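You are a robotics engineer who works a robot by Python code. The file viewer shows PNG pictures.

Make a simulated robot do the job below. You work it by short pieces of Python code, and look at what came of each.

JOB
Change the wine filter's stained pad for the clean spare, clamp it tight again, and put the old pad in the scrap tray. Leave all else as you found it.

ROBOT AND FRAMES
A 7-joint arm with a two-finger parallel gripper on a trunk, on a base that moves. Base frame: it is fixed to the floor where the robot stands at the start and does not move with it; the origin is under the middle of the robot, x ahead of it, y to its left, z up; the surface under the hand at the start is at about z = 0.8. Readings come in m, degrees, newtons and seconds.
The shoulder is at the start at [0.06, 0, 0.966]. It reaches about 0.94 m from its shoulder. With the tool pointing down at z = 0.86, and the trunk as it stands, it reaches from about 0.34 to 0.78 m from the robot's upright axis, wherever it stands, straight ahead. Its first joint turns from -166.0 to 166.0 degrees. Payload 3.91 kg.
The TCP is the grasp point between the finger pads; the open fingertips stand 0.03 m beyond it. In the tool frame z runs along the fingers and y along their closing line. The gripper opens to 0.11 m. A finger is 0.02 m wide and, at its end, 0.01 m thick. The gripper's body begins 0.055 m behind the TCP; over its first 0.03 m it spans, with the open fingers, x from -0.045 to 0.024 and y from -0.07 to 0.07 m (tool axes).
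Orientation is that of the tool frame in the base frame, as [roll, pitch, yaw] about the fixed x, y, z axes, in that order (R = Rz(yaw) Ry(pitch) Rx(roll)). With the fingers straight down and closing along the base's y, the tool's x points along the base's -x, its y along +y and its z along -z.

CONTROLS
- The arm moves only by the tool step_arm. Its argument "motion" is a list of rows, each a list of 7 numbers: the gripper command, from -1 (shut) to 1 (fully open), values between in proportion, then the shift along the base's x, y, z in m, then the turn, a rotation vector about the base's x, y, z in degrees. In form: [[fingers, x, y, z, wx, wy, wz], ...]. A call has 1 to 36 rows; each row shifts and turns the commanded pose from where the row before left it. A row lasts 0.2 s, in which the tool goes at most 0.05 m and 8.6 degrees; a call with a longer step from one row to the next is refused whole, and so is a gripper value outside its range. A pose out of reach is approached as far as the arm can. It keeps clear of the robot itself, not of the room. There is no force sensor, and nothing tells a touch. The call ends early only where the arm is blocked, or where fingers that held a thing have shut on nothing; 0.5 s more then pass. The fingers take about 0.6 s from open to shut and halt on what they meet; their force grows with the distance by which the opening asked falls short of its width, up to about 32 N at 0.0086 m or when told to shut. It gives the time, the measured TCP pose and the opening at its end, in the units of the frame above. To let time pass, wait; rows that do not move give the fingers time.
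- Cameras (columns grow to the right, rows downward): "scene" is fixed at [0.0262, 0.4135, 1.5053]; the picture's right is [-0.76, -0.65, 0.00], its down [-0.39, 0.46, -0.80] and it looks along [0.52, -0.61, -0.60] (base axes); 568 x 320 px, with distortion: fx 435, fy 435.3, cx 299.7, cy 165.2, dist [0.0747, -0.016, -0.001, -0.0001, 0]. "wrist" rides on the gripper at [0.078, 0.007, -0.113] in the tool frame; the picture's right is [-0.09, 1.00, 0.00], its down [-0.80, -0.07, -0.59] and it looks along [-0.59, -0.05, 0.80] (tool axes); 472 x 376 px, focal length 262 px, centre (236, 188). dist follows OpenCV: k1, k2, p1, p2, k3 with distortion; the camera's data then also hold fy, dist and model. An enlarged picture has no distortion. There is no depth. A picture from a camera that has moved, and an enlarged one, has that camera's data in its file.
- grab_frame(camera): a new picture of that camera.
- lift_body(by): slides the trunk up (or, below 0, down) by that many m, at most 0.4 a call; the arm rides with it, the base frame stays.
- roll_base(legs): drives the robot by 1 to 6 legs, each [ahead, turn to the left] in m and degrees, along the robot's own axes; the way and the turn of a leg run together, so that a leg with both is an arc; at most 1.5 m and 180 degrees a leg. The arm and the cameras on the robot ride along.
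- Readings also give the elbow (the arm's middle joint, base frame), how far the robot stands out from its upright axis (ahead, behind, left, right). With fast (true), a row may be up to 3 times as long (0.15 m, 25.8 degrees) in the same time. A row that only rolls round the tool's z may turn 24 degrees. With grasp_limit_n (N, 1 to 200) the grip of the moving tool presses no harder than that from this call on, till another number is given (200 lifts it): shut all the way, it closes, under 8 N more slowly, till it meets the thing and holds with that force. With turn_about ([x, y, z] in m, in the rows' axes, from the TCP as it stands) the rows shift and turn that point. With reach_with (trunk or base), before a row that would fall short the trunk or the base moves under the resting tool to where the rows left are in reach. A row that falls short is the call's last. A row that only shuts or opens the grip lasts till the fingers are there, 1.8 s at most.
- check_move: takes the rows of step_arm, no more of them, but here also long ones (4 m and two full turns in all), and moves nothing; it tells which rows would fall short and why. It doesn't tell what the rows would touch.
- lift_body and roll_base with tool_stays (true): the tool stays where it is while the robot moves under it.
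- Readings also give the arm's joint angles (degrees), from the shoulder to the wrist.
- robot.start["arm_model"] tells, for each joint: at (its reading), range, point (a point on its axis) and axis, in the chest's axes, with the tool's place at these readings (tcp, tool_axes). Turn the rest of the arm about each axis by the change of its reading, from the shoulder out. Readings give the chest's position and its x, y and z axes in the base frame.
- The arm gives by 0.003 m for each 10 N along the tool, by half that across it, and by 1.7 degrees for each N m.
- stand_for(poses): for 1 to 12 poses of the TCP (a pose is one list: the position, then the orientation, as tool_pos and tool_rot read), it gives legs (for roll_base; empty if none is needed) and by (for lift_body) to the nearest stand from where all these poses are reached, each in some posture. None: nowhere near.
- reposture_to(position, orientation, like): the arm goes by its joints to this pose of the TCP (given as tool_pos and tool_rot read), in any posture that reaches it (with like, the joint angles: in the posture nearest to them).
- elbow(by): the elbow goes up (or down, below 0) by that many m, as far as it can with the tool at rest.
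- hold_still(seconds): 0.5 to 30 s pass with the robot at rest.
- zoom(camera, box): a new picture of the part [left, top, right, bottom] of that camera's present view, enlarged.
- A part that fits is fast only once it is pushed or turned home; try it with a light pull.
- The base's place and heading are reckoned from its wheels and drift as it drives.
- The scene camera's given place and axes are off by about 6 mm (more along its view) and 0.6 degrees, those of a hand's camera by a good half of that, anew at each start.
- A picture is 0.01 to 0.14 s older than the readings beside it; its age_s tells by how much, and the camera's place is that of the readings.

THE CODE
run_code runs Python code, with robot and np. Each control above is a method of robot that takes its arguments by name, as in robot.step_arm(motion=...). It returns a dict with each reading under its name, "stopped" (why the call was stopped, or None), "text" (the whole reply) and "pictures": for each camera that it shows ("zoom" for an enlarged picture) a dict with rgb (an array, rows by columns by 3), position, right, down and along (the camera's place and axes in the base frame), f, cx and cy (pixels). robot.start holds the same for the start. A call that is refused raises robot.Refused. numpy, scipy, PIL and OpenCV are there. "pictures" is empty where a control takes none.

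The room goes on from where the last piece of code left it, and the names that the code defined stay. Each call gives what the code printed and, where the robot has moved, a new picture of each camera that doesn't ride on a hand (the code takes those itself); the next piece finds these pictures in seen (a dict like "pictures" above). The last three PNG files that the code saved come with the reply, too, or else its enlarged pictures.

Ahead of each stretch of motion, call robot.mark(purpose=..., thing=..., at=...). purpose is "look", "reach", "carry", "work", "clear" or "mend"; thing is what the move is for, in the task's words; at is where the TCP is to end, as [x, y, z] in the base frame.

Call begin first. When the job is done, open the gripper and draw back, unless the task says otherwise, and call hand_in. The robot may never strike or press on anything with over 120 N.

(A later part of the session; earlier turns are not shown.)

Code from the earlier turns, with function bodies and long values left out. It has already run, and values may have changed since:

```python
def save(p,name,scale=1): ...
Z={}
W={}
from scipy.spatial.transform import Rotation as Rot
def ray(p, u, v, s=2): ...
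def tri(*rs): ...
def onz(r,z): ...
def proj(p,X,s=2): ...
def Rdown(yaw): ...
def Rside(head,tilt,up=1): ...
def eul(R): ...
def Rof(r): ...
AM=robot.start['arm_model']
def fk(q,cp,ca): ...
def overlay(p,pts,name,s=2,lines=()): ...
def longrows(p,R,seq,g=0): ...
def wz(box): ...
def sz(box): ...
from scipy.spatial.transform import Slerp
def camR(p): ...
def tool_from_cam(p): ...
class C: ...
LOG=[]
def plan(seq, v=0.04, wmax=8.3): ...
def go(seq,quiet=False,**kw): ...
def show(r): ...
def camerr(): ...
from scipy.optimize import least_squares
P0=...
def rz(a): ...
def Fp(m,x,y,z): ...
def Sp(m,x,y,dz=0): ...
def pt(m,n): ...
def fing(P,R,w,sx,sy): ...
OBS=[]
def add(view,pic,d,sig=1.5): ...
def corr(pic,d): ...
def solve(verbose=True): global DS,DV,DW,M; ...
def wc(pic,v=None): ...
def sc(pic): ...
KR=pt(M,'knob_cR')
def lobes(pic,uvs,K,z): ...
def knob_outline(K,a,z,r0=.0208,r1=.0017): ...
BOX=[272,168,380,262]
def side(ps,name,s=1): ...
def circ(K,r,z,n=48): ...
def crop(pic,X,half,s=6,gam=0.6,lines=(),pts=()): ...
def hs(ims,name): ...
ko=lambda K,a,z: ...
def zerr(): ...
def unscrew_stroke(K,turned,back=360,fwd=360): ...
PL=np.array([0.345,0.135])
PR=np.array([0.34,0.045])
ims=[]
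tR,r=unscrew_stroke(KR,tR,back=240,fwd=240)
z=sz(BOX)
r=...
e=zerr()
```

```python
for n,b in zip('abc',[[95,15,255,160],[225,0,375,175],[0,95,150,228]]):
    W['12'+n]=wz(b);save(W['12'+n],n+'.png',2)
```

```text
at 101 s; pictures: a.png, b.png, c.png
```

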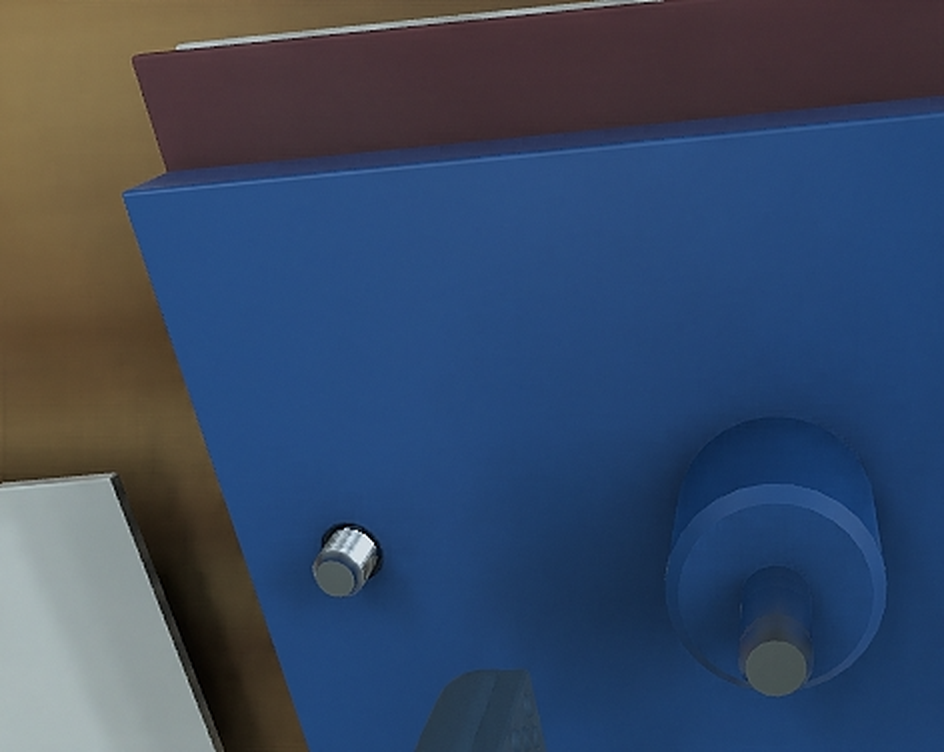

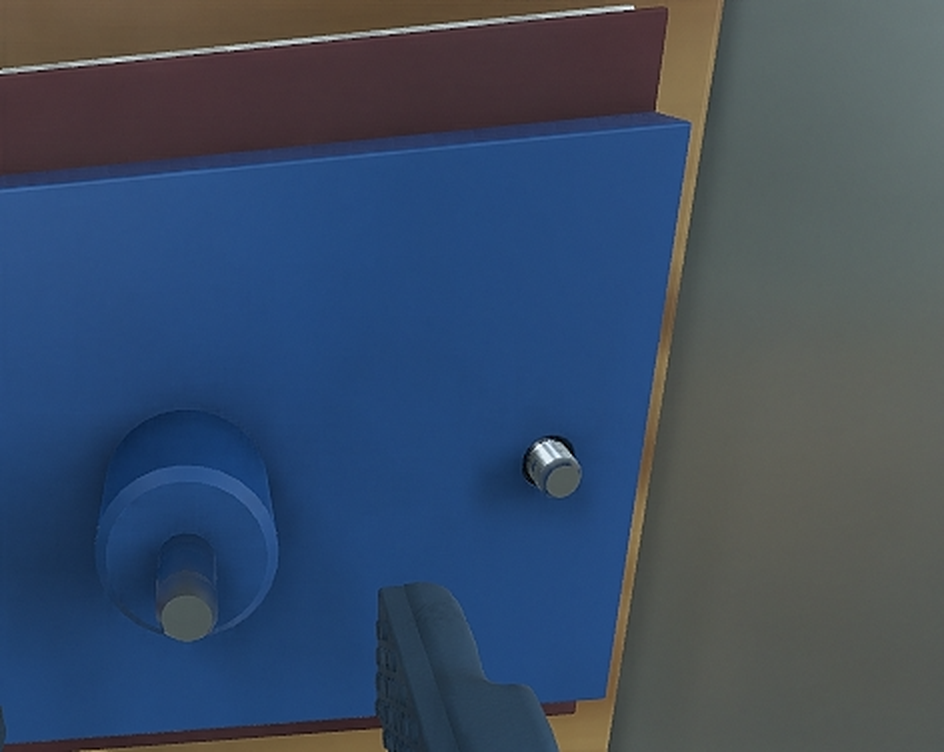

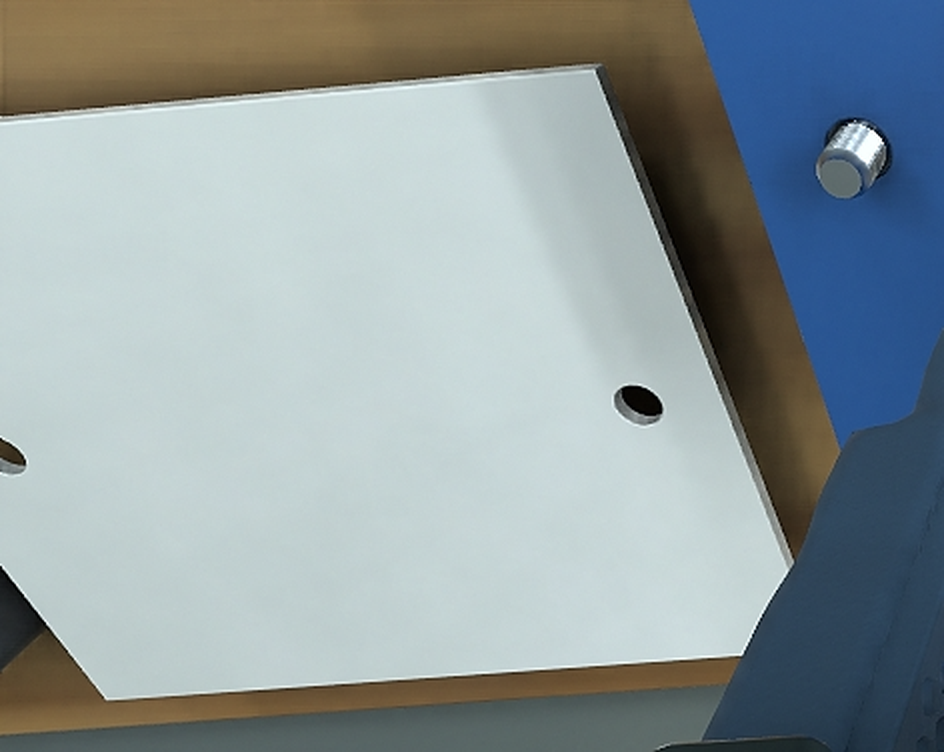

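```python
P0['zst']=0.9
studL=lambda m:Fp(m,0,m['S']/2,m['zst']); studR=lambda m:Fp(m,0,-m['S']/2,m['zst'])
add('12',W['12a'],[('top_nR',(123,195)),('red_nR',(132,58)),('topb_nR',(168,173)),(studR,(336,578)),('spig',(776,668))])
add('12',W['12b'],[('top_nL',(690,124)),('red_nL',(667,9)),('topb_nL',(655,111)),('top_fL',(605,698)),('red_fL',(575,713)),(studL,(563,481))])
add('12',W['12c'],dict(sp_nL=(595,69),sp_fR=(106,700),sh_cL=(638,405)))
add('9',W['9b'],[(studL,(179,241)),('spig',(732,430)),('top_nL',(323,635)),('red_nL',(451,641))],2.5)
add('9',W['9c'],dict(sp_nL=((752-472)*2,683),top_fR=((580-472)*2,286),red_fR=((570-472)*2,70)),2.5)
add('9',W['9d'],dict(top_nR=((1108-944)*2,482),red_nR=((1103-944)*2,501)),2.5)
add('9',W['9a'],dict(knob_cR=(461,491)),3)
add('S',Z['12'],[(studL,(399,341)),(studR,(727,114)),('sh_cL',(711,56))])
add('S',Z['9'],[(studL,(308,384))],2)
add('S',Z['bc'],dict(board_nL=(575,388),bb_nL=(364,41)),4)
OBS[:]=[o for o in OBS if not(o[1] is Z['e'])]
solve()
print(studL(M),studR(M))
print('hole dia',np.linalg.norm(onz(ray(wc(W['12c'],'12'),614,403),M['sz'])-onz(ray(wc(W['12c'],'12'),663,407),M['sz'])))
for l in LOG: print(l[0],np.round((np.array(l[2])-l[0])*1e3,1))
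```

```text
{'fx': (0.4417, 0.0002), 'fy': (-0.1333, 0.0002), 'fa': (-4.0008, 0.1556), 'zt': (0.8874, 0.0009), 'L': (0.1754, 0.0005), 'Wp': (0.1092, 0.0003), 'Wd': (0.1391, 0.0004), 'zr': (0.8693, 0.0009), 'zw': (0.8514, 0.001), 'zk': (0.9168, 0.0009), 'zs': (0.9413, 0.0008), 'S': (0.1397, 0.0004), 'sx': (0.4962, 0.0008), 'sy': (-0.3573, 0.0008), 'sa': (-3.9944, 0.1694), 'sz': (0.8354, 0.0011), 'zb': (0.8129, 0.0014), 'bx': (0.6171, 0.0015), 'by': (-0.0253, 0.0011), 'bW': (0.2955, 0.0019), 'ba': (-3.7333, 0.2614), 'Lb': (0.1872, 0.0008), 'Wb': (0.1075, 0.0007), 'zbt': (0.8471, 0.0013), 'fw': (0.0095, 0.0002), 'ft': (0.0296, 0.0007), 'zm': (0.864, 0.1), 'zst': (0.8979, 0.0009)}
DS [-0.0011  0.0003 -0.0052  0.0034 -0.0128 -0.0026] DW [ 0.0006 -0.     -0.0017  0.0006  0.0049 -0.0026] [0.0004 0.0006 0.0008 0.0014 0.0017 0.0022] {'1': array([ 0.0001, -0.0005,  0.0002,  0.0008,  0.0001,  0.0003]), '12': array([-0.0002,  0.0004,  0.0002,  0.0002,  0.001 , -0.0011]), '2': array([ 0.0005, -0.    , -0.0007, -0.0004,  0.0003,  0.0003]), '6': array([-0.0002,  0.0003, -0.    , -0.0003, -0.0008,  0.0003]), '9': array([-0.0001, -0.0002,  0.0003, -0.0002, -0.0005, -0.    ])}
rms 0.6772424205151242
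S bb_nL [482. 608.] [-0.9568  7.6766]
2 fn [747. 630.] [-12.7686  -1.2562]
S board_nL [575. 388.] [ -1.839  -15.0772]
S bb_nL [364.  41.] [-2.7283  9.5731]
[ 0.4466 -0.0637  0.8979] [ 0.4369 -0.203   0.8979]
hole dia 0.009994139501711099
[ 0.438 -0.068  0.975] [ 0.7  1.6 -2.4]
[ 0.4467 -0.0634  0.927 ] [ 0.7 -0.3  1.4]
[ 0.4467 -0.0634  0.927 ] [-0.3 -0.5  1.7]
[ 0.4467 -0.0634  0.931 ] [ 0.1 -0.9 -2.4]
[ 0.4467 -0.0634  0.9338] [ 1.   0.6 -1.6]
[ 0.4467 -0.0634  0.9351] [ 0.5  0.7 -1.4]
[ 0.4467 -0.0634  0.9363] [0.2 0.5 1.5]
[0.345  0.135  0.8385] [-1.  -0.2  3.4]
[0.345 0.135 0.885] [-0.6  0.   2.3]
[ 0.437 -0.203  0.96 ] [-2.2  0.9  2.6]
[ 0.437  -0.203   0.9275] [-1.7  0.4  1.1]
[ 0.437  -0.203   0.9287] [-1.4  0.5  0.8]
[ 0.437 -0.203  0.933] [-1.9 -0.7 -2.4]
[ 0.437  -0.203   0.9342] [-2.   0.4 -0.3]
[ 0.437  -0.203   0.9355] [-1.3 -0.2 -1.4]
[ 0.437  -0.203   0.9363] [-1.3 -0.   3. ]
[0.34   0.045  0.8388] [-1.  -0.3  2.9]
[0.34  0.045 0.89 ] [-0.5  0.   1.3]
[ 0.4418 -0.1332  0.985 ] [-1.9  0.6  1.1]
at 101 s; pictures: none, as the robot has not moved
```

```python
C.p=C.p+np.array([-0.0014,0.0001,0.0018]);PL=PL+[-0.0012,0];PR=PR+[-0.0012,0]
FC=pt(M,'spig')
robot.mark(purpose='reach',thing='top plate of the filter',at=[FC[0],FC[1],0.925])
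go([dict(p=[FC[0],FC[1],0.955]),dict(p=[FC[0],FC[1],0.925],w=0.048,n=2),dict(w=0,now=True)])
w13=camerr();Z['13']=sz([270,170,378,258]);W['13']=wz([70,60,400,220])
robot.mark(purpose='carry',thing='top plate of the filter',at=[FC[0],FC[1],0.966])
go([dict(p=[FC[0],FC[1],0.966],n=5)])
w14=camerr();Z['14']=sz([270,170,378,258]);W['14']=wz([70,60,400,220])
side([w13,w14],'a.png',1.4);save(Z['14'],'b.png',2)
```

```text
t 102.0 cmd [ 0.4417 -0.1333  0.925 ] err mm [-0.4  1.8  1. ] rot err [ 0.29 -0.12 -0.1 ] w 0.0314 q [15.9, 41.1, 5.7, 72.8, -3.8, 66.3, -6.0]
cam-derived [ 0.4404 -0.1332  0.9261] err mm [-1.4  0.1  1.1] [ 0.19 -0.01 -0.03]
t 103.4 cmd [ 0.4417 -0.1333  0.966 ] err mm [ 1.  -1.4  1.2] rot err [ 0.19 -0.11 -0.1 ] w 0.0314 q [15.8, 39.3, 5.7, 69.1, -3.6, 71.8, -6.2]
cam-derived [ 0.4418 -0.1335  0.9677] err mm [ 0.  -0.1  1.7] [ 0.11 -0.   -0.  ]
at 103 s; pictures: scene, a.png, b.png
```

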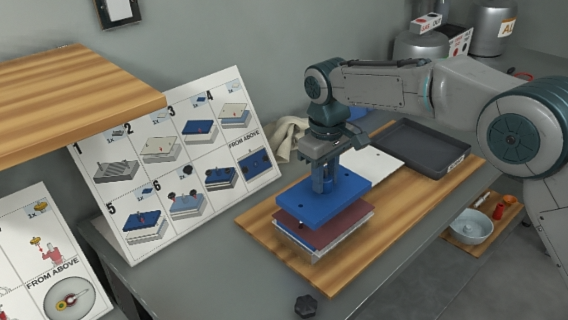

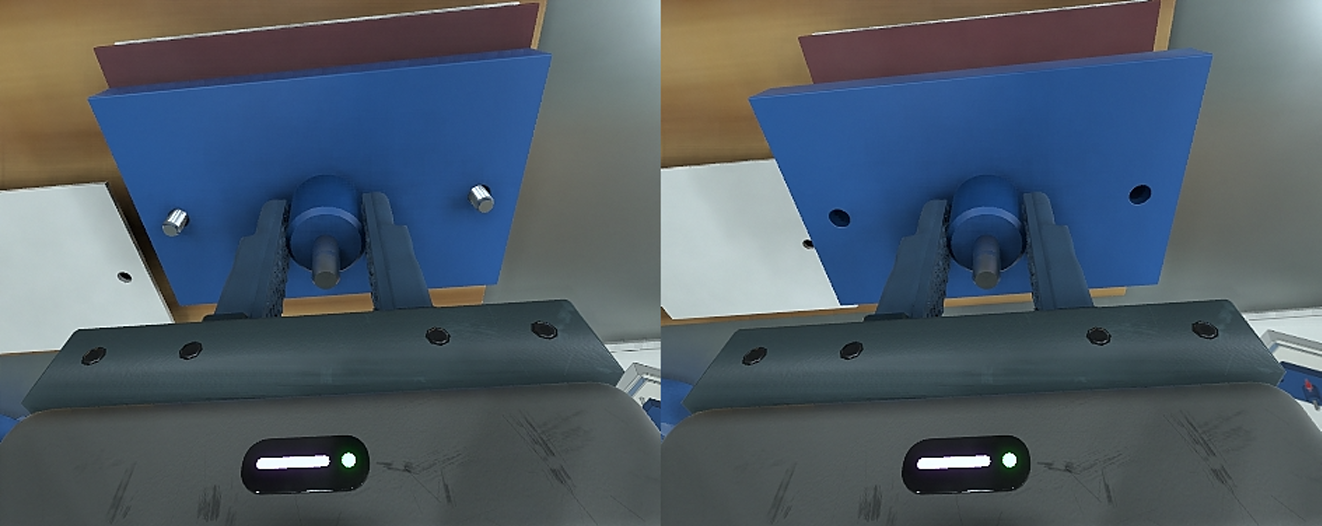

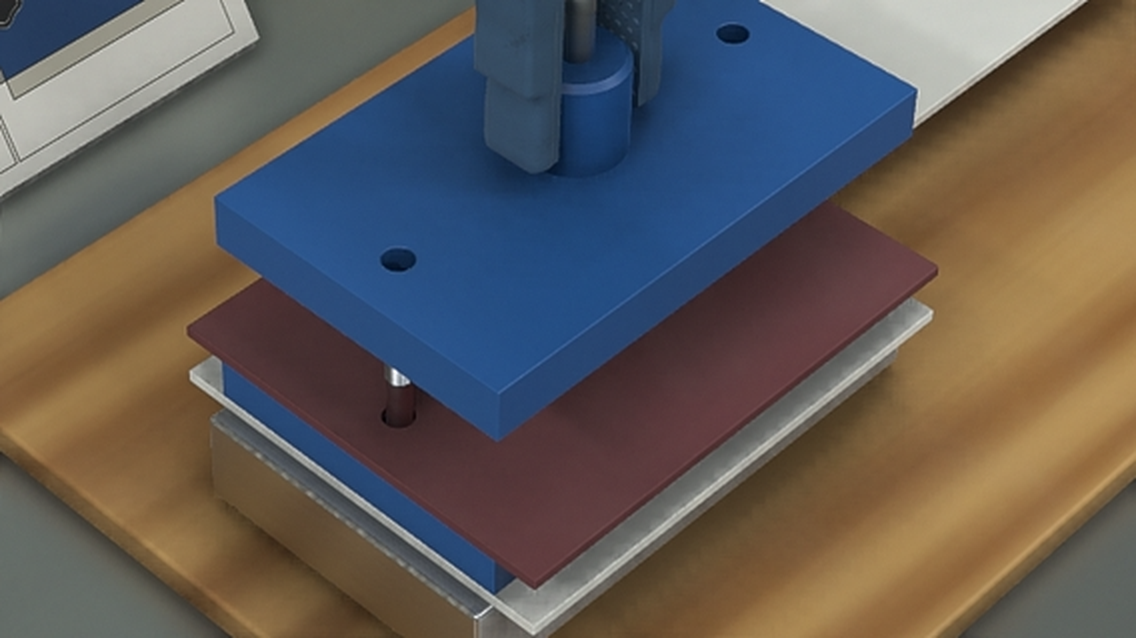

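```python
PP=np.array([0.458,0.108])
robot.mark(purpose='carry',thing='top plate of the filter',at=[*PP,0.855])
r=go([dict(p=[0.447,-0.06,0.974],n=3),dict(p=[0.456,0.075,0.966],n=4),dict(p=[*PP,0.92],n=2),dict(p=[*PP,0.864],n=2),dict(p=[*PP,0.8545],n=2)])
e=zerr();print(e);w15=robot.grab_frame(camera='wrist')['pictures']['wrist']
if not r['stopped'] and e[2]>1.0:
    robot.mark(purpose='clear',thing='top plate of the filter',at=[*PP,0.90])
    go([dict(w=0.05,now=True),dict(p=[*PP,0.90],n=2)])
w16=camerr();side([w15,w16],'a.png',1.4)
CH0=np.array(robot.start['chest position'])+[-0.2176,0,0];CA0=robot.start['chest axes']
print(fk(C.r['joint angles'],CH0,CA0),C.r['elbow'])
```

```text
t 106.3 cmd [0.458  0.108  0.8545] err mm [0.7 0.3 1.5] rot err [ 0.19 -0.11 -0.1 ] w 0.0314 q [-5.2, 47.3, 8.2, 73.5, -6.7, 59.5, 18.2]
[0.2155 0.0896 1.499 ]
t 107.6 cmd [0.458 0.108 0.9  ] err mm [1.7 0.6 0.7] rot err [ 0.19 -0.11 -0.1 ] w 0.0504 q [-5.2, 44.5, 8.4, 71.1, -6.2, 64.8, 17.9]
cam-derived [0.4576 0.1077 0.9006] err mm [-0.4 -0.3  0.6] [ 0.23 -0.02  0.02]
(array([0.4583, 0.1088, 0.8902]), array([[-0.9975,  0.0702, -0.0003],
       [ 0.0702,  0.9975,  0.0047],
       [ 0.0006,  0.0047, -1.    ]]), [array([-0.1569, -0.0005,  0.805 ]), array([-0.1569, -0.0006,  0.965 ]), array([-0.0773,  0.0067,  1.0464]), array([0.1344, 0.0315, 1.2099]), array([0.2493, 0.0558, 1.1963]), array([0.4583, 0.1079, 1.0952]), array([0.4583, 0.1082, 1.0252])]) [0.1326, 0.0355, 1.2142]
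at 108 s; pictures: scene, a.png
```

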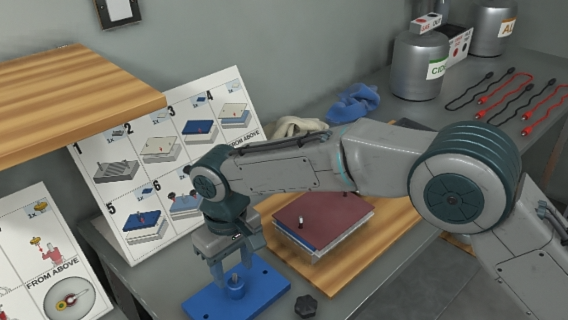

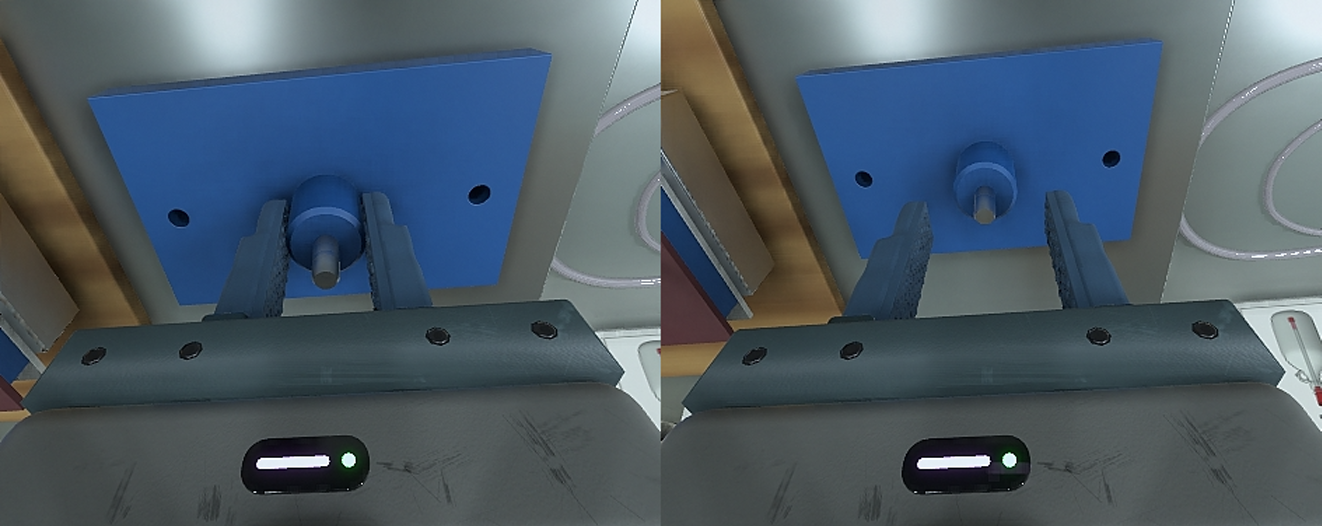

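```python
Z['t']=sz([362,112,478,184]);zt=sc(Z['t'])
print('foot',onz(ray(sc(Z['c']),662,570),0.8125))
for z in (0.835,0.84,0.845): print(z,[rz(4)@(onz(ray(sc(Z['c']),*v),z)-[M['fx'],M['fy'],0]) for v in [(152,254),(415,88),(925,307),(675,514)]])
def rect(x0,x1,y0,y1,z): 
    c=[Fp(M,x0,y0,z),Fp(M,x1,y0,z),Fp(M,x1,y1,z),Fp(M,x0,y1,z)];return list(zip(c,c[1:]+c[:1]))
overlay(zt,[],'a.png',lines=rect(-.088,.129,-.323,-.493,.84)+rect(-.085,.126,-.326,-.490,.815))
def sidep(T,head,tilt,up):
    R=Rside(head,tilt,up);return np.array(T)-0.03*R[:,2],R
def ik(P,R,q0):
    lo,hi=np.array(AM['range']).T
    def res(q):
        p,Q,_=fk(q,CH0+[0,0,.005],CA0);return np.r_[(p-P)*1000,Rot.from_matrix(Q@R.T).as_rotvec(degrees=True)*5,(q-q0)*0.01]
    s=least_squares(res,np.clip(q0,lo+1,hi-1),bounds=(lo,hi));return np.round(s.x,1),round(float(np.abs(s.fun[:6]).max()),2)
for up in (1,-1):
    seq=[([0.45,0.09,0.94],Rdown(-4)),sidep(Fp(M,-0.085,0.0,0.95),-4,15,up),sidep(Fp(M,-0.09,0,0.877),-4,4,up),sidep(Fp(M,-0.0586,0,0.8753),-4,4,up),sidep(Fp(M,-0.0586,0,0.93),-4,4,up),
         sidep(Fp(M,0.02,-0.34,0.93),-94,22,up),sidep(Fp(M,0.02,-0.35,0.86),-94,22,up),sidep(Fp(M,0.02,-0.32,0.92),-94,22,up),sidep(Fp(M,-0.03,-0.22,0.865),-4,16,up),sidep(Fp(M,0.015,-0.22,0.86),-4,16,up),sidep(Fp(M,-0.0586,0,0.93),-4,4,up)]
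    for k in (3,len(seq)): print(up,robot.check_move(motion=longrows(C.p,C.R,seq[:k]))['text'])
    q=np.array([20,25,0,130,0,-70,90*up])
    for P,R in seq[1:]:
        q,e=ik(P,R,q);print(P,q,e)
```

```text
foot [ 0.332  -0.4544  0.8125]
0.835 [array([ 0.1347, -0.3321,  0.835 ]), array([ 0.1345, -0.5019,  0.835 ]), array([-0.0859, -0.5011,  0.835 ]), array([-0.0863, -0.3297,  0.835 ])]
0.84 [array([ 0.1303, -0.3258,  0.84  ]), array([ 0.1301, -0.4944,  0.84  ]), array([-0.0887, -0.4936,  0.84  ]), array([-0.089 , -0.3234,  0.84  ])]
0.845 [array([ 0.1259, -0.3195,  0.845 ]), array([ 0.1257, -0.4868,  0.845 ]), array([-0.0914, -0.486 ,  0.845 ]), array([-0.0918, -0.3171,  0.845 ])]
1 every row is in reach
1 every row is in reach
[ 0.328  -0.1254  0.9578] [ 22.2  16.7   1.2 141.9 -20.2 -54.7  97.1] 0.0
[ 0.3221 -0.125   0.8791] [ 23.2  38.5   1.4 142.8 -18.  -86.9  88.8] 0.0
[ 0.3534 -0.1272  0.8774] [ 22.2  39.5   2.2 137.6 -16.5 -82.8  89.5] 0.0
[ 0.3534 -0.1272  0.9321] [ 22.3  29.6   2.4 139.1 -16.7 -74.8  92.1] 0.0
[ 0.4399 -0.4461  0.9412] [ 41.4  61.8  39.8  62.5  73.1 -82.2  21.2] 0.0
[ 0.4392 -0.4561  0.8712] [ 41.1  67.8  37.6  61.8  70.1 -80.2  26.2] 0.0
[ 0.4413 -0.4262  0.9312] [ 40.5  61.7  39.9  64.9  73.1 -83.8  23.7] 0.0
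[ 0.3677 -0.3487  0.8733] [ 97.5  83.5  78.8 112.3  14.5 -17.7  -8.1] 0.0
[ 0.4126 -0.3518  0.8683] [ 90.8  84.1  78.1 105.   15.2 -17.   -8. ] 0.0
[ 0.3534 -0.1272  0.9321] [ 84.9  92.7  86.7 139.1   0.4 -58.4  -2.3] 0.0
-1 every row is in reach
-1 every row is in reach
[ 0.328  -0.1254  0.9578] [ 22.2  16.8   1.2 141.9 -20.2 -54.7 -82.9] 0.0
[ 0.3221 -0.125   0.8791] [ 23.2  38.5   1.4 142.8 -18.  -86.9 -91.2] 0.0
[ 0.3534 -0.1272  0.8774] [ 22.2  39.5   2.2 137.6 -16.5 -82.8 -90.5] 0.0
[ 0.3534 -0.1272  0.9321] [ 22.3  29.6   2.4 139.1 -16.7 -74.8 -87.9] 0.0
[ 0.4399 -0.4461  0.9412] [  41.4   61.8   39.8   62.5   73.1  -82.2 -158.8] 0.0
[ 0.4392 -0.4561  0.8712] [  41.1   67.8   37.6   61.8   70.1  -80.2 -153.7] 0.0
[ 0.4413 -0.4262  0.9312] [  40.5   61.7   39.9   64.9   73.1  -83.8 -156.3] 0.0
[ 0.3677 -0.3487  0.8733] [  96.5   79.1   75.3  112.3    2.   -17.  -172. ] 0.0
[ 0.4126 -0.3518  0.8683] [  89.7   79.9   74.3  105.     2.9  -16.3 -171.9] 0.0
[ 0.3534 -0.1272  0.9321] [  83.9   83.2   82.1  139.1   -3.1  -58.6 -170.4] 0.0
at 108 s; pictures: scene, a.png
```

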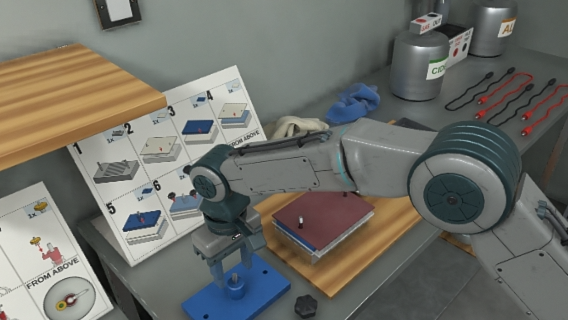

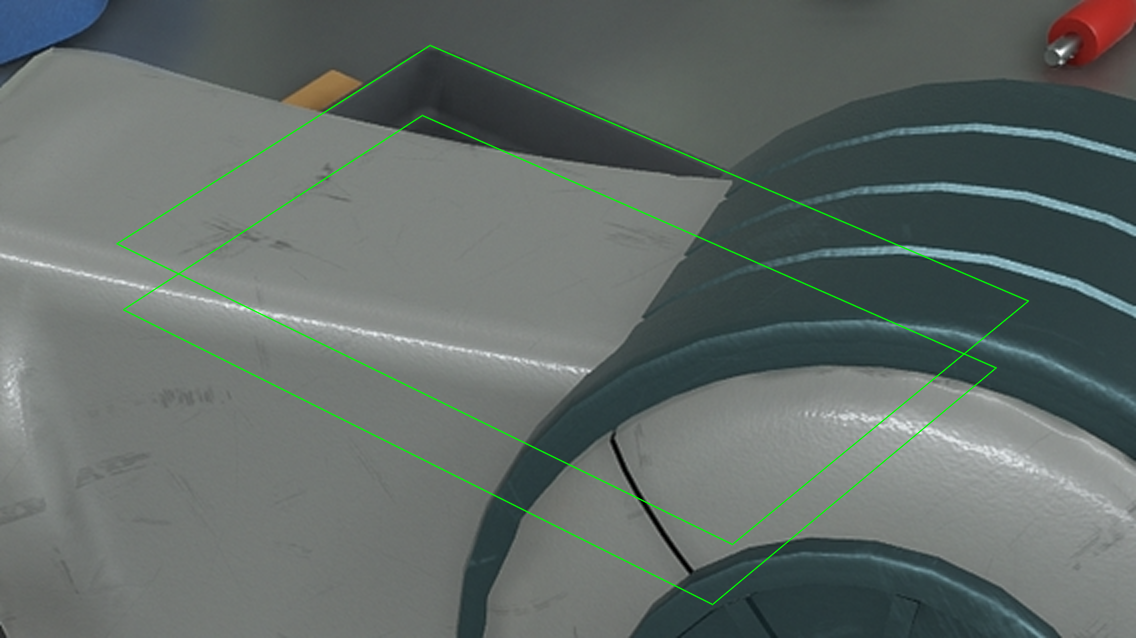

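```python
def boxpts(x,y,z,d=0.008):
    g=[np.linspace(a,b,max(2,int(abs(b-a)/d)+1)) for a,b in (x,y,z)];return np.array(np.meshgrid(*g)).reshape(3,-1).T
BODY=np.vstack([boxpts((-.026,.024),(-.07,.07),(-.055,-.115)),boxpts((-.045,-.02),(-.04,.04),(-.055,-.115)),boxpts((.055,.105),(-.02,.032),(-.095,-.15)),boxpts((-.05,.05),(-.05,.05),(-.115,-.26),.015)])
def hmap(X):
    Q=(X-[M['fx'],M['fy'],0])@rz(M['fa']);x,y=Q[:,0],Q[:,1];h=np.zeros(len(X))
    def put(m,z): h[m]=np.maximum(h[m],z)
    put(x>-.175,.801);put((x>-.13)&(x<.17)&(y<.122)&(y>-.51),.813)
    put((abs(x)<.07)&(abs(y)<.095),.87);put((abs(x)<.008)&(abs(abs(y)-.07)<.008),.898)
    put((x>-.001)&(x<.14)&(y<-.131)&(y>-.308),.836)
    put((x>-.09)&(x<.131)&(y<-.322)&(y>-.495)&~((x>-.083)&(x<.124)&(y<-.329)&(y>-.488)),.842)
    for k in(PL,PR): put(np.linalg.norm(X[:,:2]-k,axis=1)<.025,.831)
    put((abs(X[:,0]-PP[0])<.062)&(abs(X[:,1]-PP[1])<.092),.82);put(np.linalg.norm(X[:,:2]-PP,axis=1)<.018,.874)
    return h
def clearance(seq):
    rows,st=plan(seq);out=[]
    for P,R,w in st:
        F=np.vstack([boxpts((-.01,.01),(s*w/2,s*(w/2+t)),zz,.004) for s in(1,-1) for t,zz in((.01,(0,.03)),(.014,(-.055,0)))])
        out.append([int(1e3*np.min(X[:,2]-hmap(X))) for X in (P+BODY@R.T,P+F@R.T)])
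    print('clear body',[o[0] for o in out]);print('clear fing',[o[1] for o in out]);return rows
def sp(T,head,tilt,**k):
    P,R=sidep(T,head,tilt,1);return dict(p=P,R=R,**k)
print('spare in filter frame',rz(4)@(Sp(M,0,0)-[M['fx'],M['fy'],0]))
A=sp(Fp(M,-0.08,0.01,0.945),-4,18,w=0.026)
Rm=Slerp([0,1],Rot.from_matrix([C.R,A['R']]))(0.3).as_matrix()
seq=[dict(p=[0.425,0.05,0.95],R=Rm),A,sp(Fp(M,-0.085,0,0.885),-4,6,w=0.024,n=3),sp(Fp(M,-0.083,0,0.8753),-4,4,n=2)]
rows=clearance(seq);print(robot.check_move(motion=rows)['text'])
```

```text
spare in filter frame [ 0.07   -0.2197  0.8354]
clear body [93, 110, 130, 128, 105, 113, 117, 134, 130, 123, 117, 112, 110, 127, 100, 74, 47, 16, 10]
clear fing [9, 24, 40, 88, 87, 106, 95, 46, 40, 42, 46, 82, 85, 110, 89, 69, 49, 43, 38]
every row is in reach
at 108 s; pictures: scene
```

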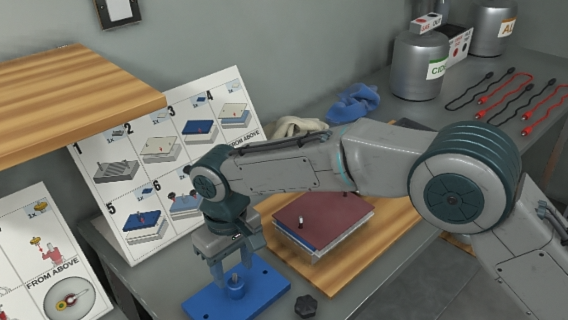

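```python
q0=np.array(C.r['joint angles'])
qa,_=ik(np.array([0.45,0.095,0.935]),C.R,q0)
A=sp(Fp(M,-0.085,0.0,0.92),-4,8,w=0.024)
qb,e=ik(A['p'],A['R'],np.array([20,28,0,140,-15,-70,90]));print(qa,qb,e)
for t in np.linspace(0,1,13):
    P,R,pts=fk(qa+(qb-qa)*t,CH0+[0,0,.005],CA0)
    F=boxpts((-.01,.01),(-.04,.04),(-.05,.03))
    print(P,[int(1e3*np.min(X[:,2]-hmap(X))) for X in (P+BODY@R.T,P+F@R.T)],pts[3],pts[5])
```

```text
[-4.  40.7  8.5 71.3 -5.9 68.4 16.7] [ 21.7  27.1   0.2 143.3 -18.1 -72.7  92.9] 0.0
[0.4501 0.095  0.9351] [116, 31] [0.1181 0.0243 1.2338] [0.45   0.0949 1.1401]
[0.4638 0.0696 0.9132] [92, 8] [0.1137 0.0134 1.2391] [0.4389 0.0693 1.1167]
[0.4735 0.0437 0.8952] [72, 41] [0.1087 0.0028 1.2444] [0.4243 0.0439 1.0942]
[0.4789 0.018  0.8809] [31, 29] [ 0.1031 -0.0073  1.2496] [0.4063 0.0191 1.0727]
[ 0.4798 -0.0068  0.8706] [14, -32] [ 0.0972 -0.0171  1.2546] [ 0.3849 -0.0047  1.0523]
[ 0.476  -0.0302  0.8641] [3, -49] [ 0.0907 -0.0263  1.2596] [ 0.3604 -0.0269  1.0334]
[ 0.4675 -0.0515  0.8615] [-11, -70] [ 0.0838 -0.0351  1.2644] [ 0.3329 -0.0473  1.016 ]
[ 0.4545 -0.0705  0.8627] [-11, -58] [ 0.0765 -0.0434  1.2692] [ 0.3027 -0.0654  1.0003]
[ 0.437  -0.087   0.8676] [4, -52] [ 0.0689 -0.0512  1.2738] [ 0.2701 -0.0809  0.9865]
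[ 0.4153 -0.1007  0.8763] [24, -43] [ 0.0609 -0.0585  1.2783] [ 0.2356 -0.0934  0.9748]
[ 0.3895 -0.1117  0.8886] [33, -30] [ 0.0526 -0.0652  1.2827] [ 0.1995 -0.1028  0.9651]
[ 0.36   -0.1201  0.9044] [47, -12] [ 0.044  -0.0713  1.287 ] [ 0.1623 -0.1089  0.9576]
[ 0.3269 -0.1258  0.9234] [93, 66] [ 0.0352 -0.0769  1.2911] [ 0.1244 -0.1114  0.9524]
at 108 s; pictures: none, as the robot has not moved
```

```python
def Rhtr(h,t,roll): return Rside(h,t,1)@rz(roll)
print(np.abs(Rhtr(9,90,-77)-Rdown(-4)).max())
seq=[dict(p=[0.445,0.085,0.94],R=Rhtr(7,84,-72)),
     dict(p=[0.385,-0.005,0.975],R=Rhtr(0,55,-50),w=0.04),
     dict(p=[0.345,-0.08,0.97],R=Rhtr(-7,32,-22),w=0.03),
     sp(Fp(M,-0.085,0.0,0.925),-4,11,w=0.024),
     sp(Fp(M,-0.085,0,0.885),-4,5,n=2),sp(Fp(M,-0.083,0,0.8753),-4,4,n=2)]
rows=clearance(seq);print(robot.check_move(motion=rows)['text'])
q=q0
for P,R,w in plan(seq)[1]:
    q,e=ik(P,R,q);print(q,e)
```

```text
1.1102230246251565e-16
clear body [100, 121, 132, 147, 134, 151, 169, 172, 162, 152, 152, 154, 141, 128, 117, 108, 76, 38, 16, 10]
clear fing [16, 35, 45, 97, 105, 117, 80, 66, 69, 75, 90, 92, 90, 103, 96, 90, 70, 48, 43, 38]
every row is in reach
[-4.5 40.   7.6 75.2 -5.6 62.2 20.2] 0.0
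[-3.8 35.9  6.8 79.  -4.9 59.3 22.4] 0.0
[-2.4 30.5  5.7 87.6 -3.3 50.2 25.5] 0.0
[-1.2 25.6  4.5 95.4 -1.8 41.4 28.5] 0.0
[ -0.3  21.2   3.1 102.4  -0.5  32.9  31.5] 0.0
[  0.2  17.2   1.6 108.8   0.7  24.7  34.6] 0.0
[  0.2  13.7  -0.4 114.7   1.6  16.7  38.1] 0.0
[  4.9  11.9   2.5 119.4   6.7   9.   37.7] 0.0
[ 15.8  10.8  12.2 123.8  10.    1.3  38.6] 0.0
[ 27.   10.4  22.2 127.8   6.   -6.5  47. ] 0.0
[ 32.1  10.1  25.5 131.5   3.2 -14.2  54.9] 0.0
[ 34.6  10.1  26.4 134.8   2.8 -21.9  60.8] 0.0
[ 39.6  13.   28.6 137.8  -5.1 -32.   70. ] 0.0
[ 42.9  16.8  29.3 140.3  -9.6 -42.4  75.2] 0.0
[ 45.5  21.5  29.4 142.  -12.9 -52.8  78.7] 0.0
[ 47.8  26.9  29.2 143.  -15.9 -62.9  81.1] 0.0
[ 46.8  33.3  27.8 143.  -17.  -70.9  77.7] 0.0
[ 46.   39.8  26.3 142.4 -19.1 -78.5  74.7] 0.0
[ 45.7  41.2  26.  142.  -19.5 -79.7  74.1] 0.0
[ 45.5  42.6  25.7 141.6 -19.9 -81.   73.6] 0.0
at 108 s; pictures: scene
```

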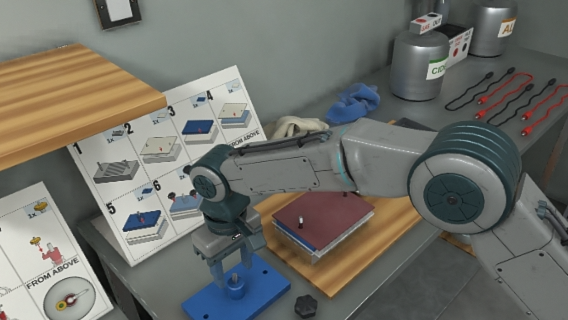

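```python
robot.mark(purpose='reach',thing='stained pad',at=list(map(float,seq[-1]['p'])))
r=go(seq);print(r['text'])
w17=camerr();save(w17,'a.png',2)
Z['17']=sz([285,190,395,262]);save(Z['17'],'b.png',2)
W['17']=wz([180,100,290,200]);save(W['17'],'c.png',2)
```

```text
t 112.1 cmd [ 0.3291 -0.1255  0.8774] err mm [0.8 1.5 1.3] rot err [-0.03 -0.4  -0.2 ] w 0.0253 q [51.2, 46.1, 32.0, 141.4, -20.5, -80.4, 68.0]
clock: 112.1
tool_pos: [0.3299, -0.124, 0.8787]
tool_rot: [93.6, 0.0, 85.8]
gripper_width: 0.0253
joint angles: [51.2, 46.1, 32.0, 141.4, -20.5, -80.4, 68.0]
elbow: [0.0464, -0.2209, 1.2072]
joints allow a turn about the tool's z of: [200.0, -360.0]
trunk travel left (down, up): [-0.411, 0.199]
robot x, y, heading: [-0.218, 0.0009, -0.2]
stands out: [0.578, 0.25, 0.258, 0.298]
chest position: [-0.2163, 0.0003, 0.9749]
chest axes: [[1.0, -0.0002, 0.0002], [0.0002, 1.0, -0.0002], [-0.0002, 0.0002, 1.0]]
cam-derived [ 0.329  -0.1244  0.8784] err mm [-0.1  1.   1. ] [-0.03 -0.35 -0.27]
at 112 s; pictures: scene, a.png, b.png, c.png
```

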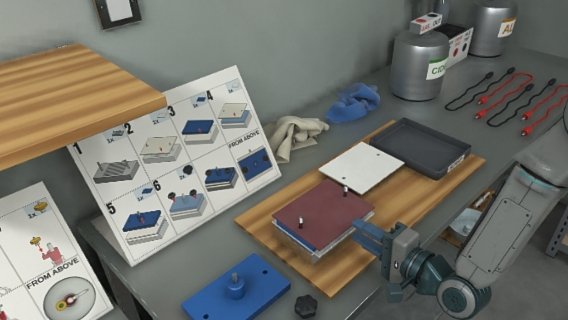

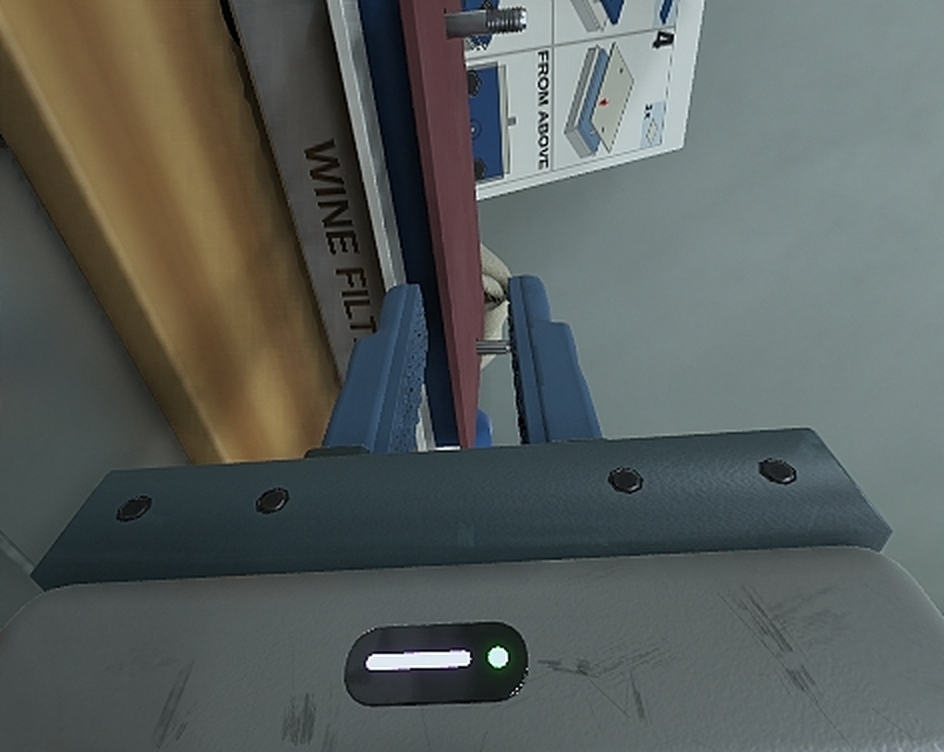

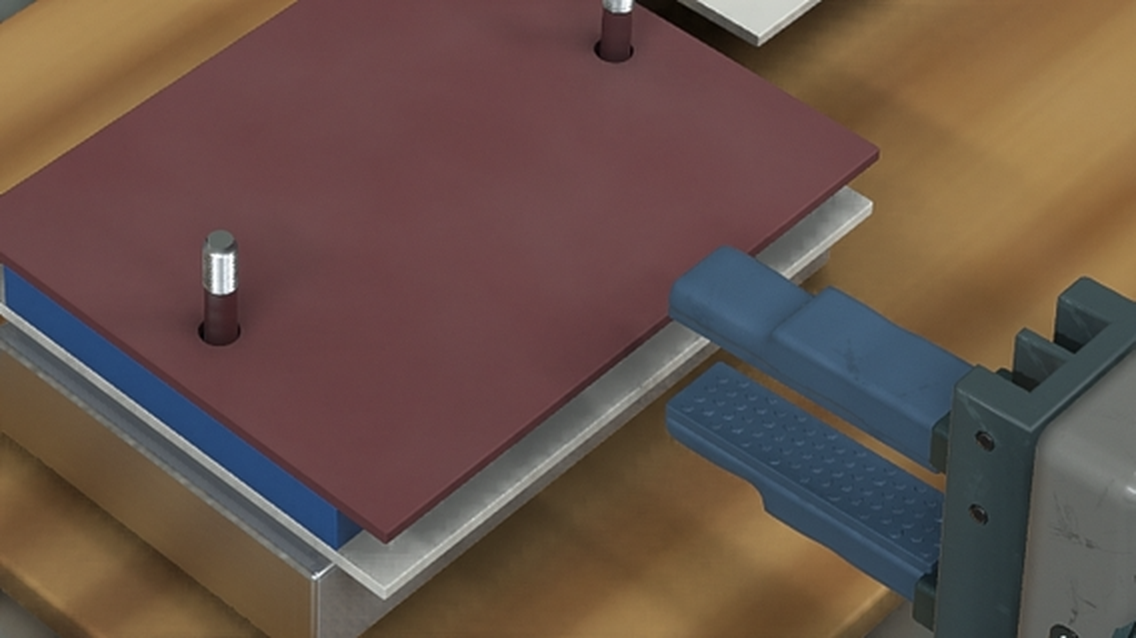

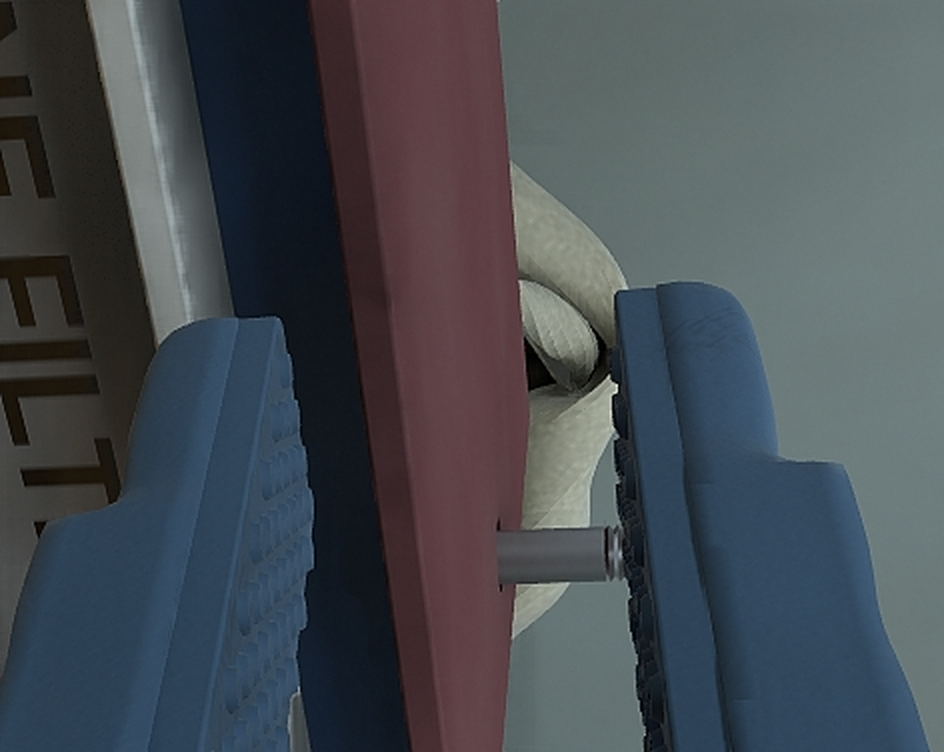

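```python
def toF(X): return rz(-M['fa'])@(np.array(X)-[M['fx'],M['fy'],0])
def onplane(r,P,n):
    o,d=r;return o+d*((np.array(P)-o)@n)/(d@n)
nF=rz(M['fa'])[:,0];pic=wc(W['17']);P17,R17=tool_from_cam(w17)
for k,uv in dict(red_bot=(307,5),red_bot2=(410,745),red_top=(352,5),red_top2=(443,745),wh_bot=(86,5),wh_bot2=(155,335),wh_top=(131,5),wh_top2=(190,310)).items():
    print(k,toF(onplane(ray(pic,*uv),Fp(M,-0.0696,0,0),nF)))
for k,uv in dict(low_in=(279,319),up_in=(615,291),low_out=(122,490),up_out=(777,450),low_out2=(48,522),up_out2=(845,465)).items():
    X=onplane(ray(pic,*uv),P17+0.0095*R17[:,0],R17[:,0]);print(k,toF(X),R17.T@(X-P17))
W['17b']=wz([195,0,275,60]);W['17c']=wz([185,130,285,230])
Z['17b']=sz([266,172,380,258]);overlay(sc(Z['17b']),[studL(M),studR(M)]+[pt(M,'red_'+k) for k in('nL','nR','fL','fR')]+[P17+R17@[x,y,.03] for x in(-.01,.01) for y in(-.0127,.0127)],'a.png')
overlay(wc(W['17b']),[studL(M),Fp(M,0,.07,M['zr'])],'b.png')
Z['t']=sz([362,112,478,184]);overlay(sc(Z['t']),[],'c.png',lines=rect(-.089,.13,-.323,-.494,.84)+rect(-.086,.127,-.326,-.491,.815))
```

```text
red_bot [-0.0696  0.0298  0.8662]
red_bot2 [-0.0696 -0.0467  0.8664]
red_top [-0.0696  0.0296  0.8698]
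red_top2 [-0.0696 -0.0468  0.8698]
wh_bot [-0.0696  0.031   0.8483]
wh_bot2 [-0.0696  0.0014  0.8485]
wh_top [-0.0696  0.0307  0.852 ]
wh_top2 [-0.0696  0.0036  0.8521]
low_in [-0.0857  0.0104  0.8634] [ 0.0095 -0.0132  0.0282]
up_in [-0.0837  0.0104  0.89  ] [0.0095 0.0135 0.0285]
low_out [-0.1109  0.0105  0.8559] [ 0.0095 -0.0223  0.0036]
up_out [-0.1092  0.0105  0.9012] [0.0095 0.023  0.0024]
low_out2 [-0.1147  0.0105  0.8515] [ 0.0095 -0.0269  0.0001]
up_out2 [-0.1115  0.0105  0.9055] [ 0.0095  0.0272 -0.0002]
at 112 s; pictures: a.png, b.png, c.png
```

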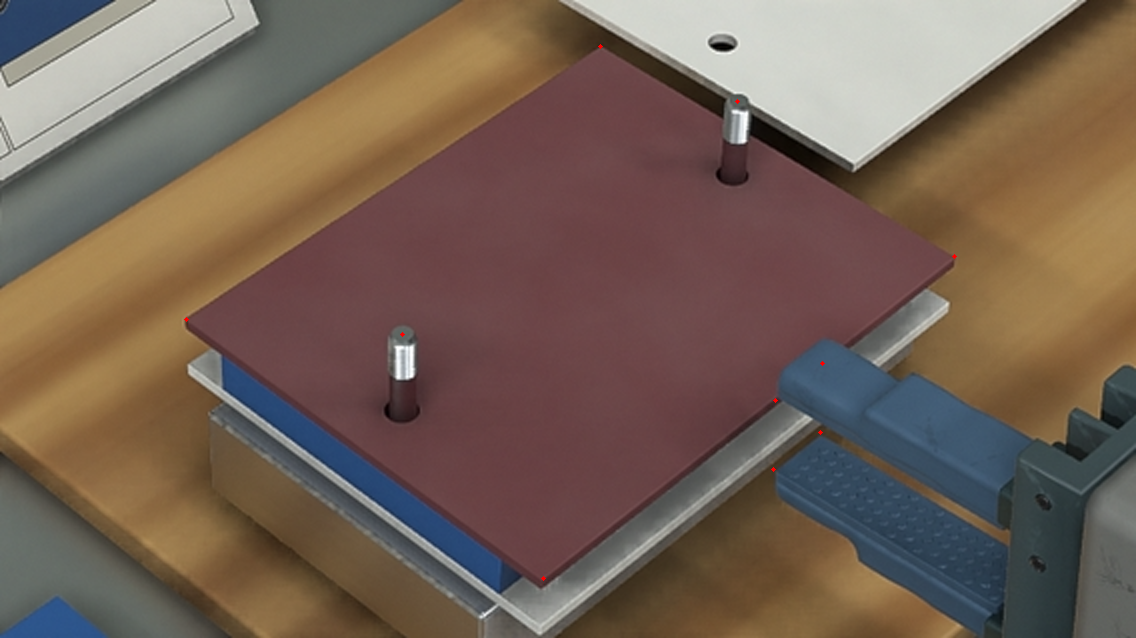

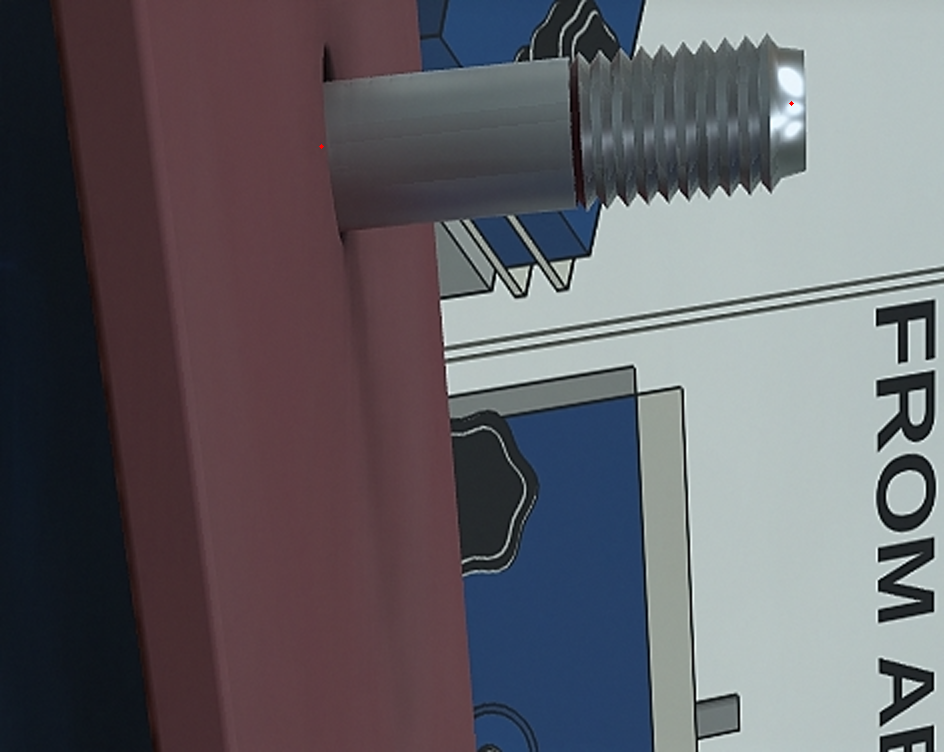

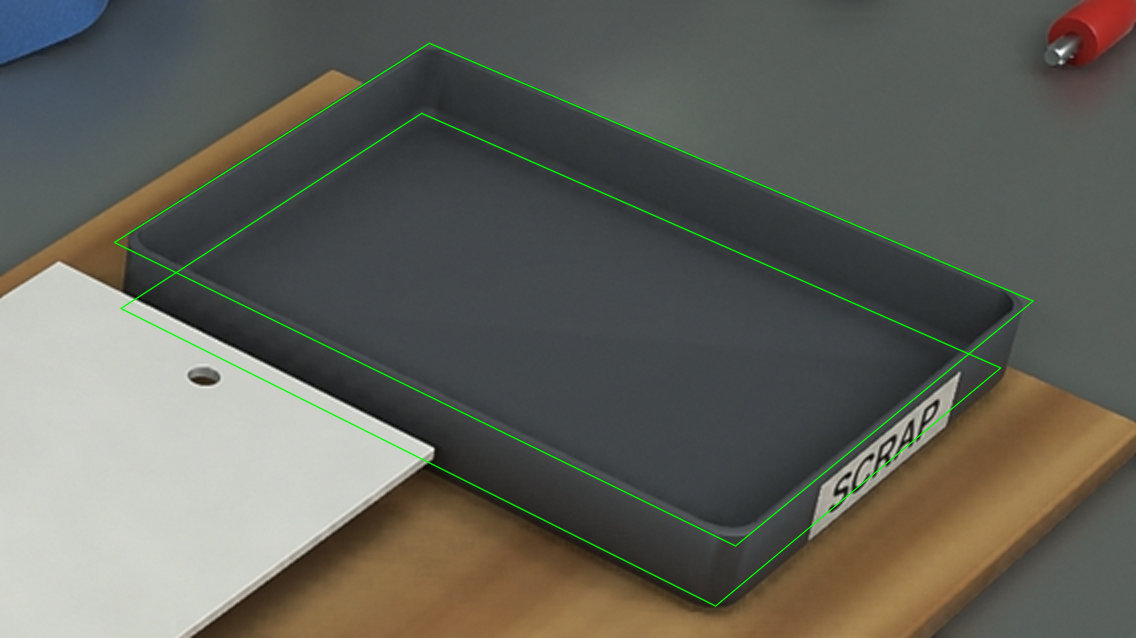

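```python
G=sp(Fp(M,-0.0575,-0.001,0.8751),-4,4,n=4)
robot.mark(purpose='reach',thing='stained pad',at=list(map(float,G['p'])))
r=go([G,dict(w=0.016),dict(w=0.0)])
w18=camerr();Z['18']=sz([266,172,380,258]);W['18']=wz([180,100,290,200])
save(Z['18'],'a.png',2);side([w18,W['18']],'b.png',1.4)
```

```text
t 113.9 cmd [ 0.3545 -0.1282  0.8772] err mm [1.7 1.  0.6] rot err [ 0.08 -0.31 -0.2 ] w 0.0029 q [49.9, 46.7, 32.6, 137.2, -19.2, -77.2, 68.6]
cam-derived [ 0.3533 -0.1274  0.8778] err mm [-1.1  0.8  0.6] [-0.05 -0.24 -0.22]
at 114 s; pictures: scene, a.png, b.png
```

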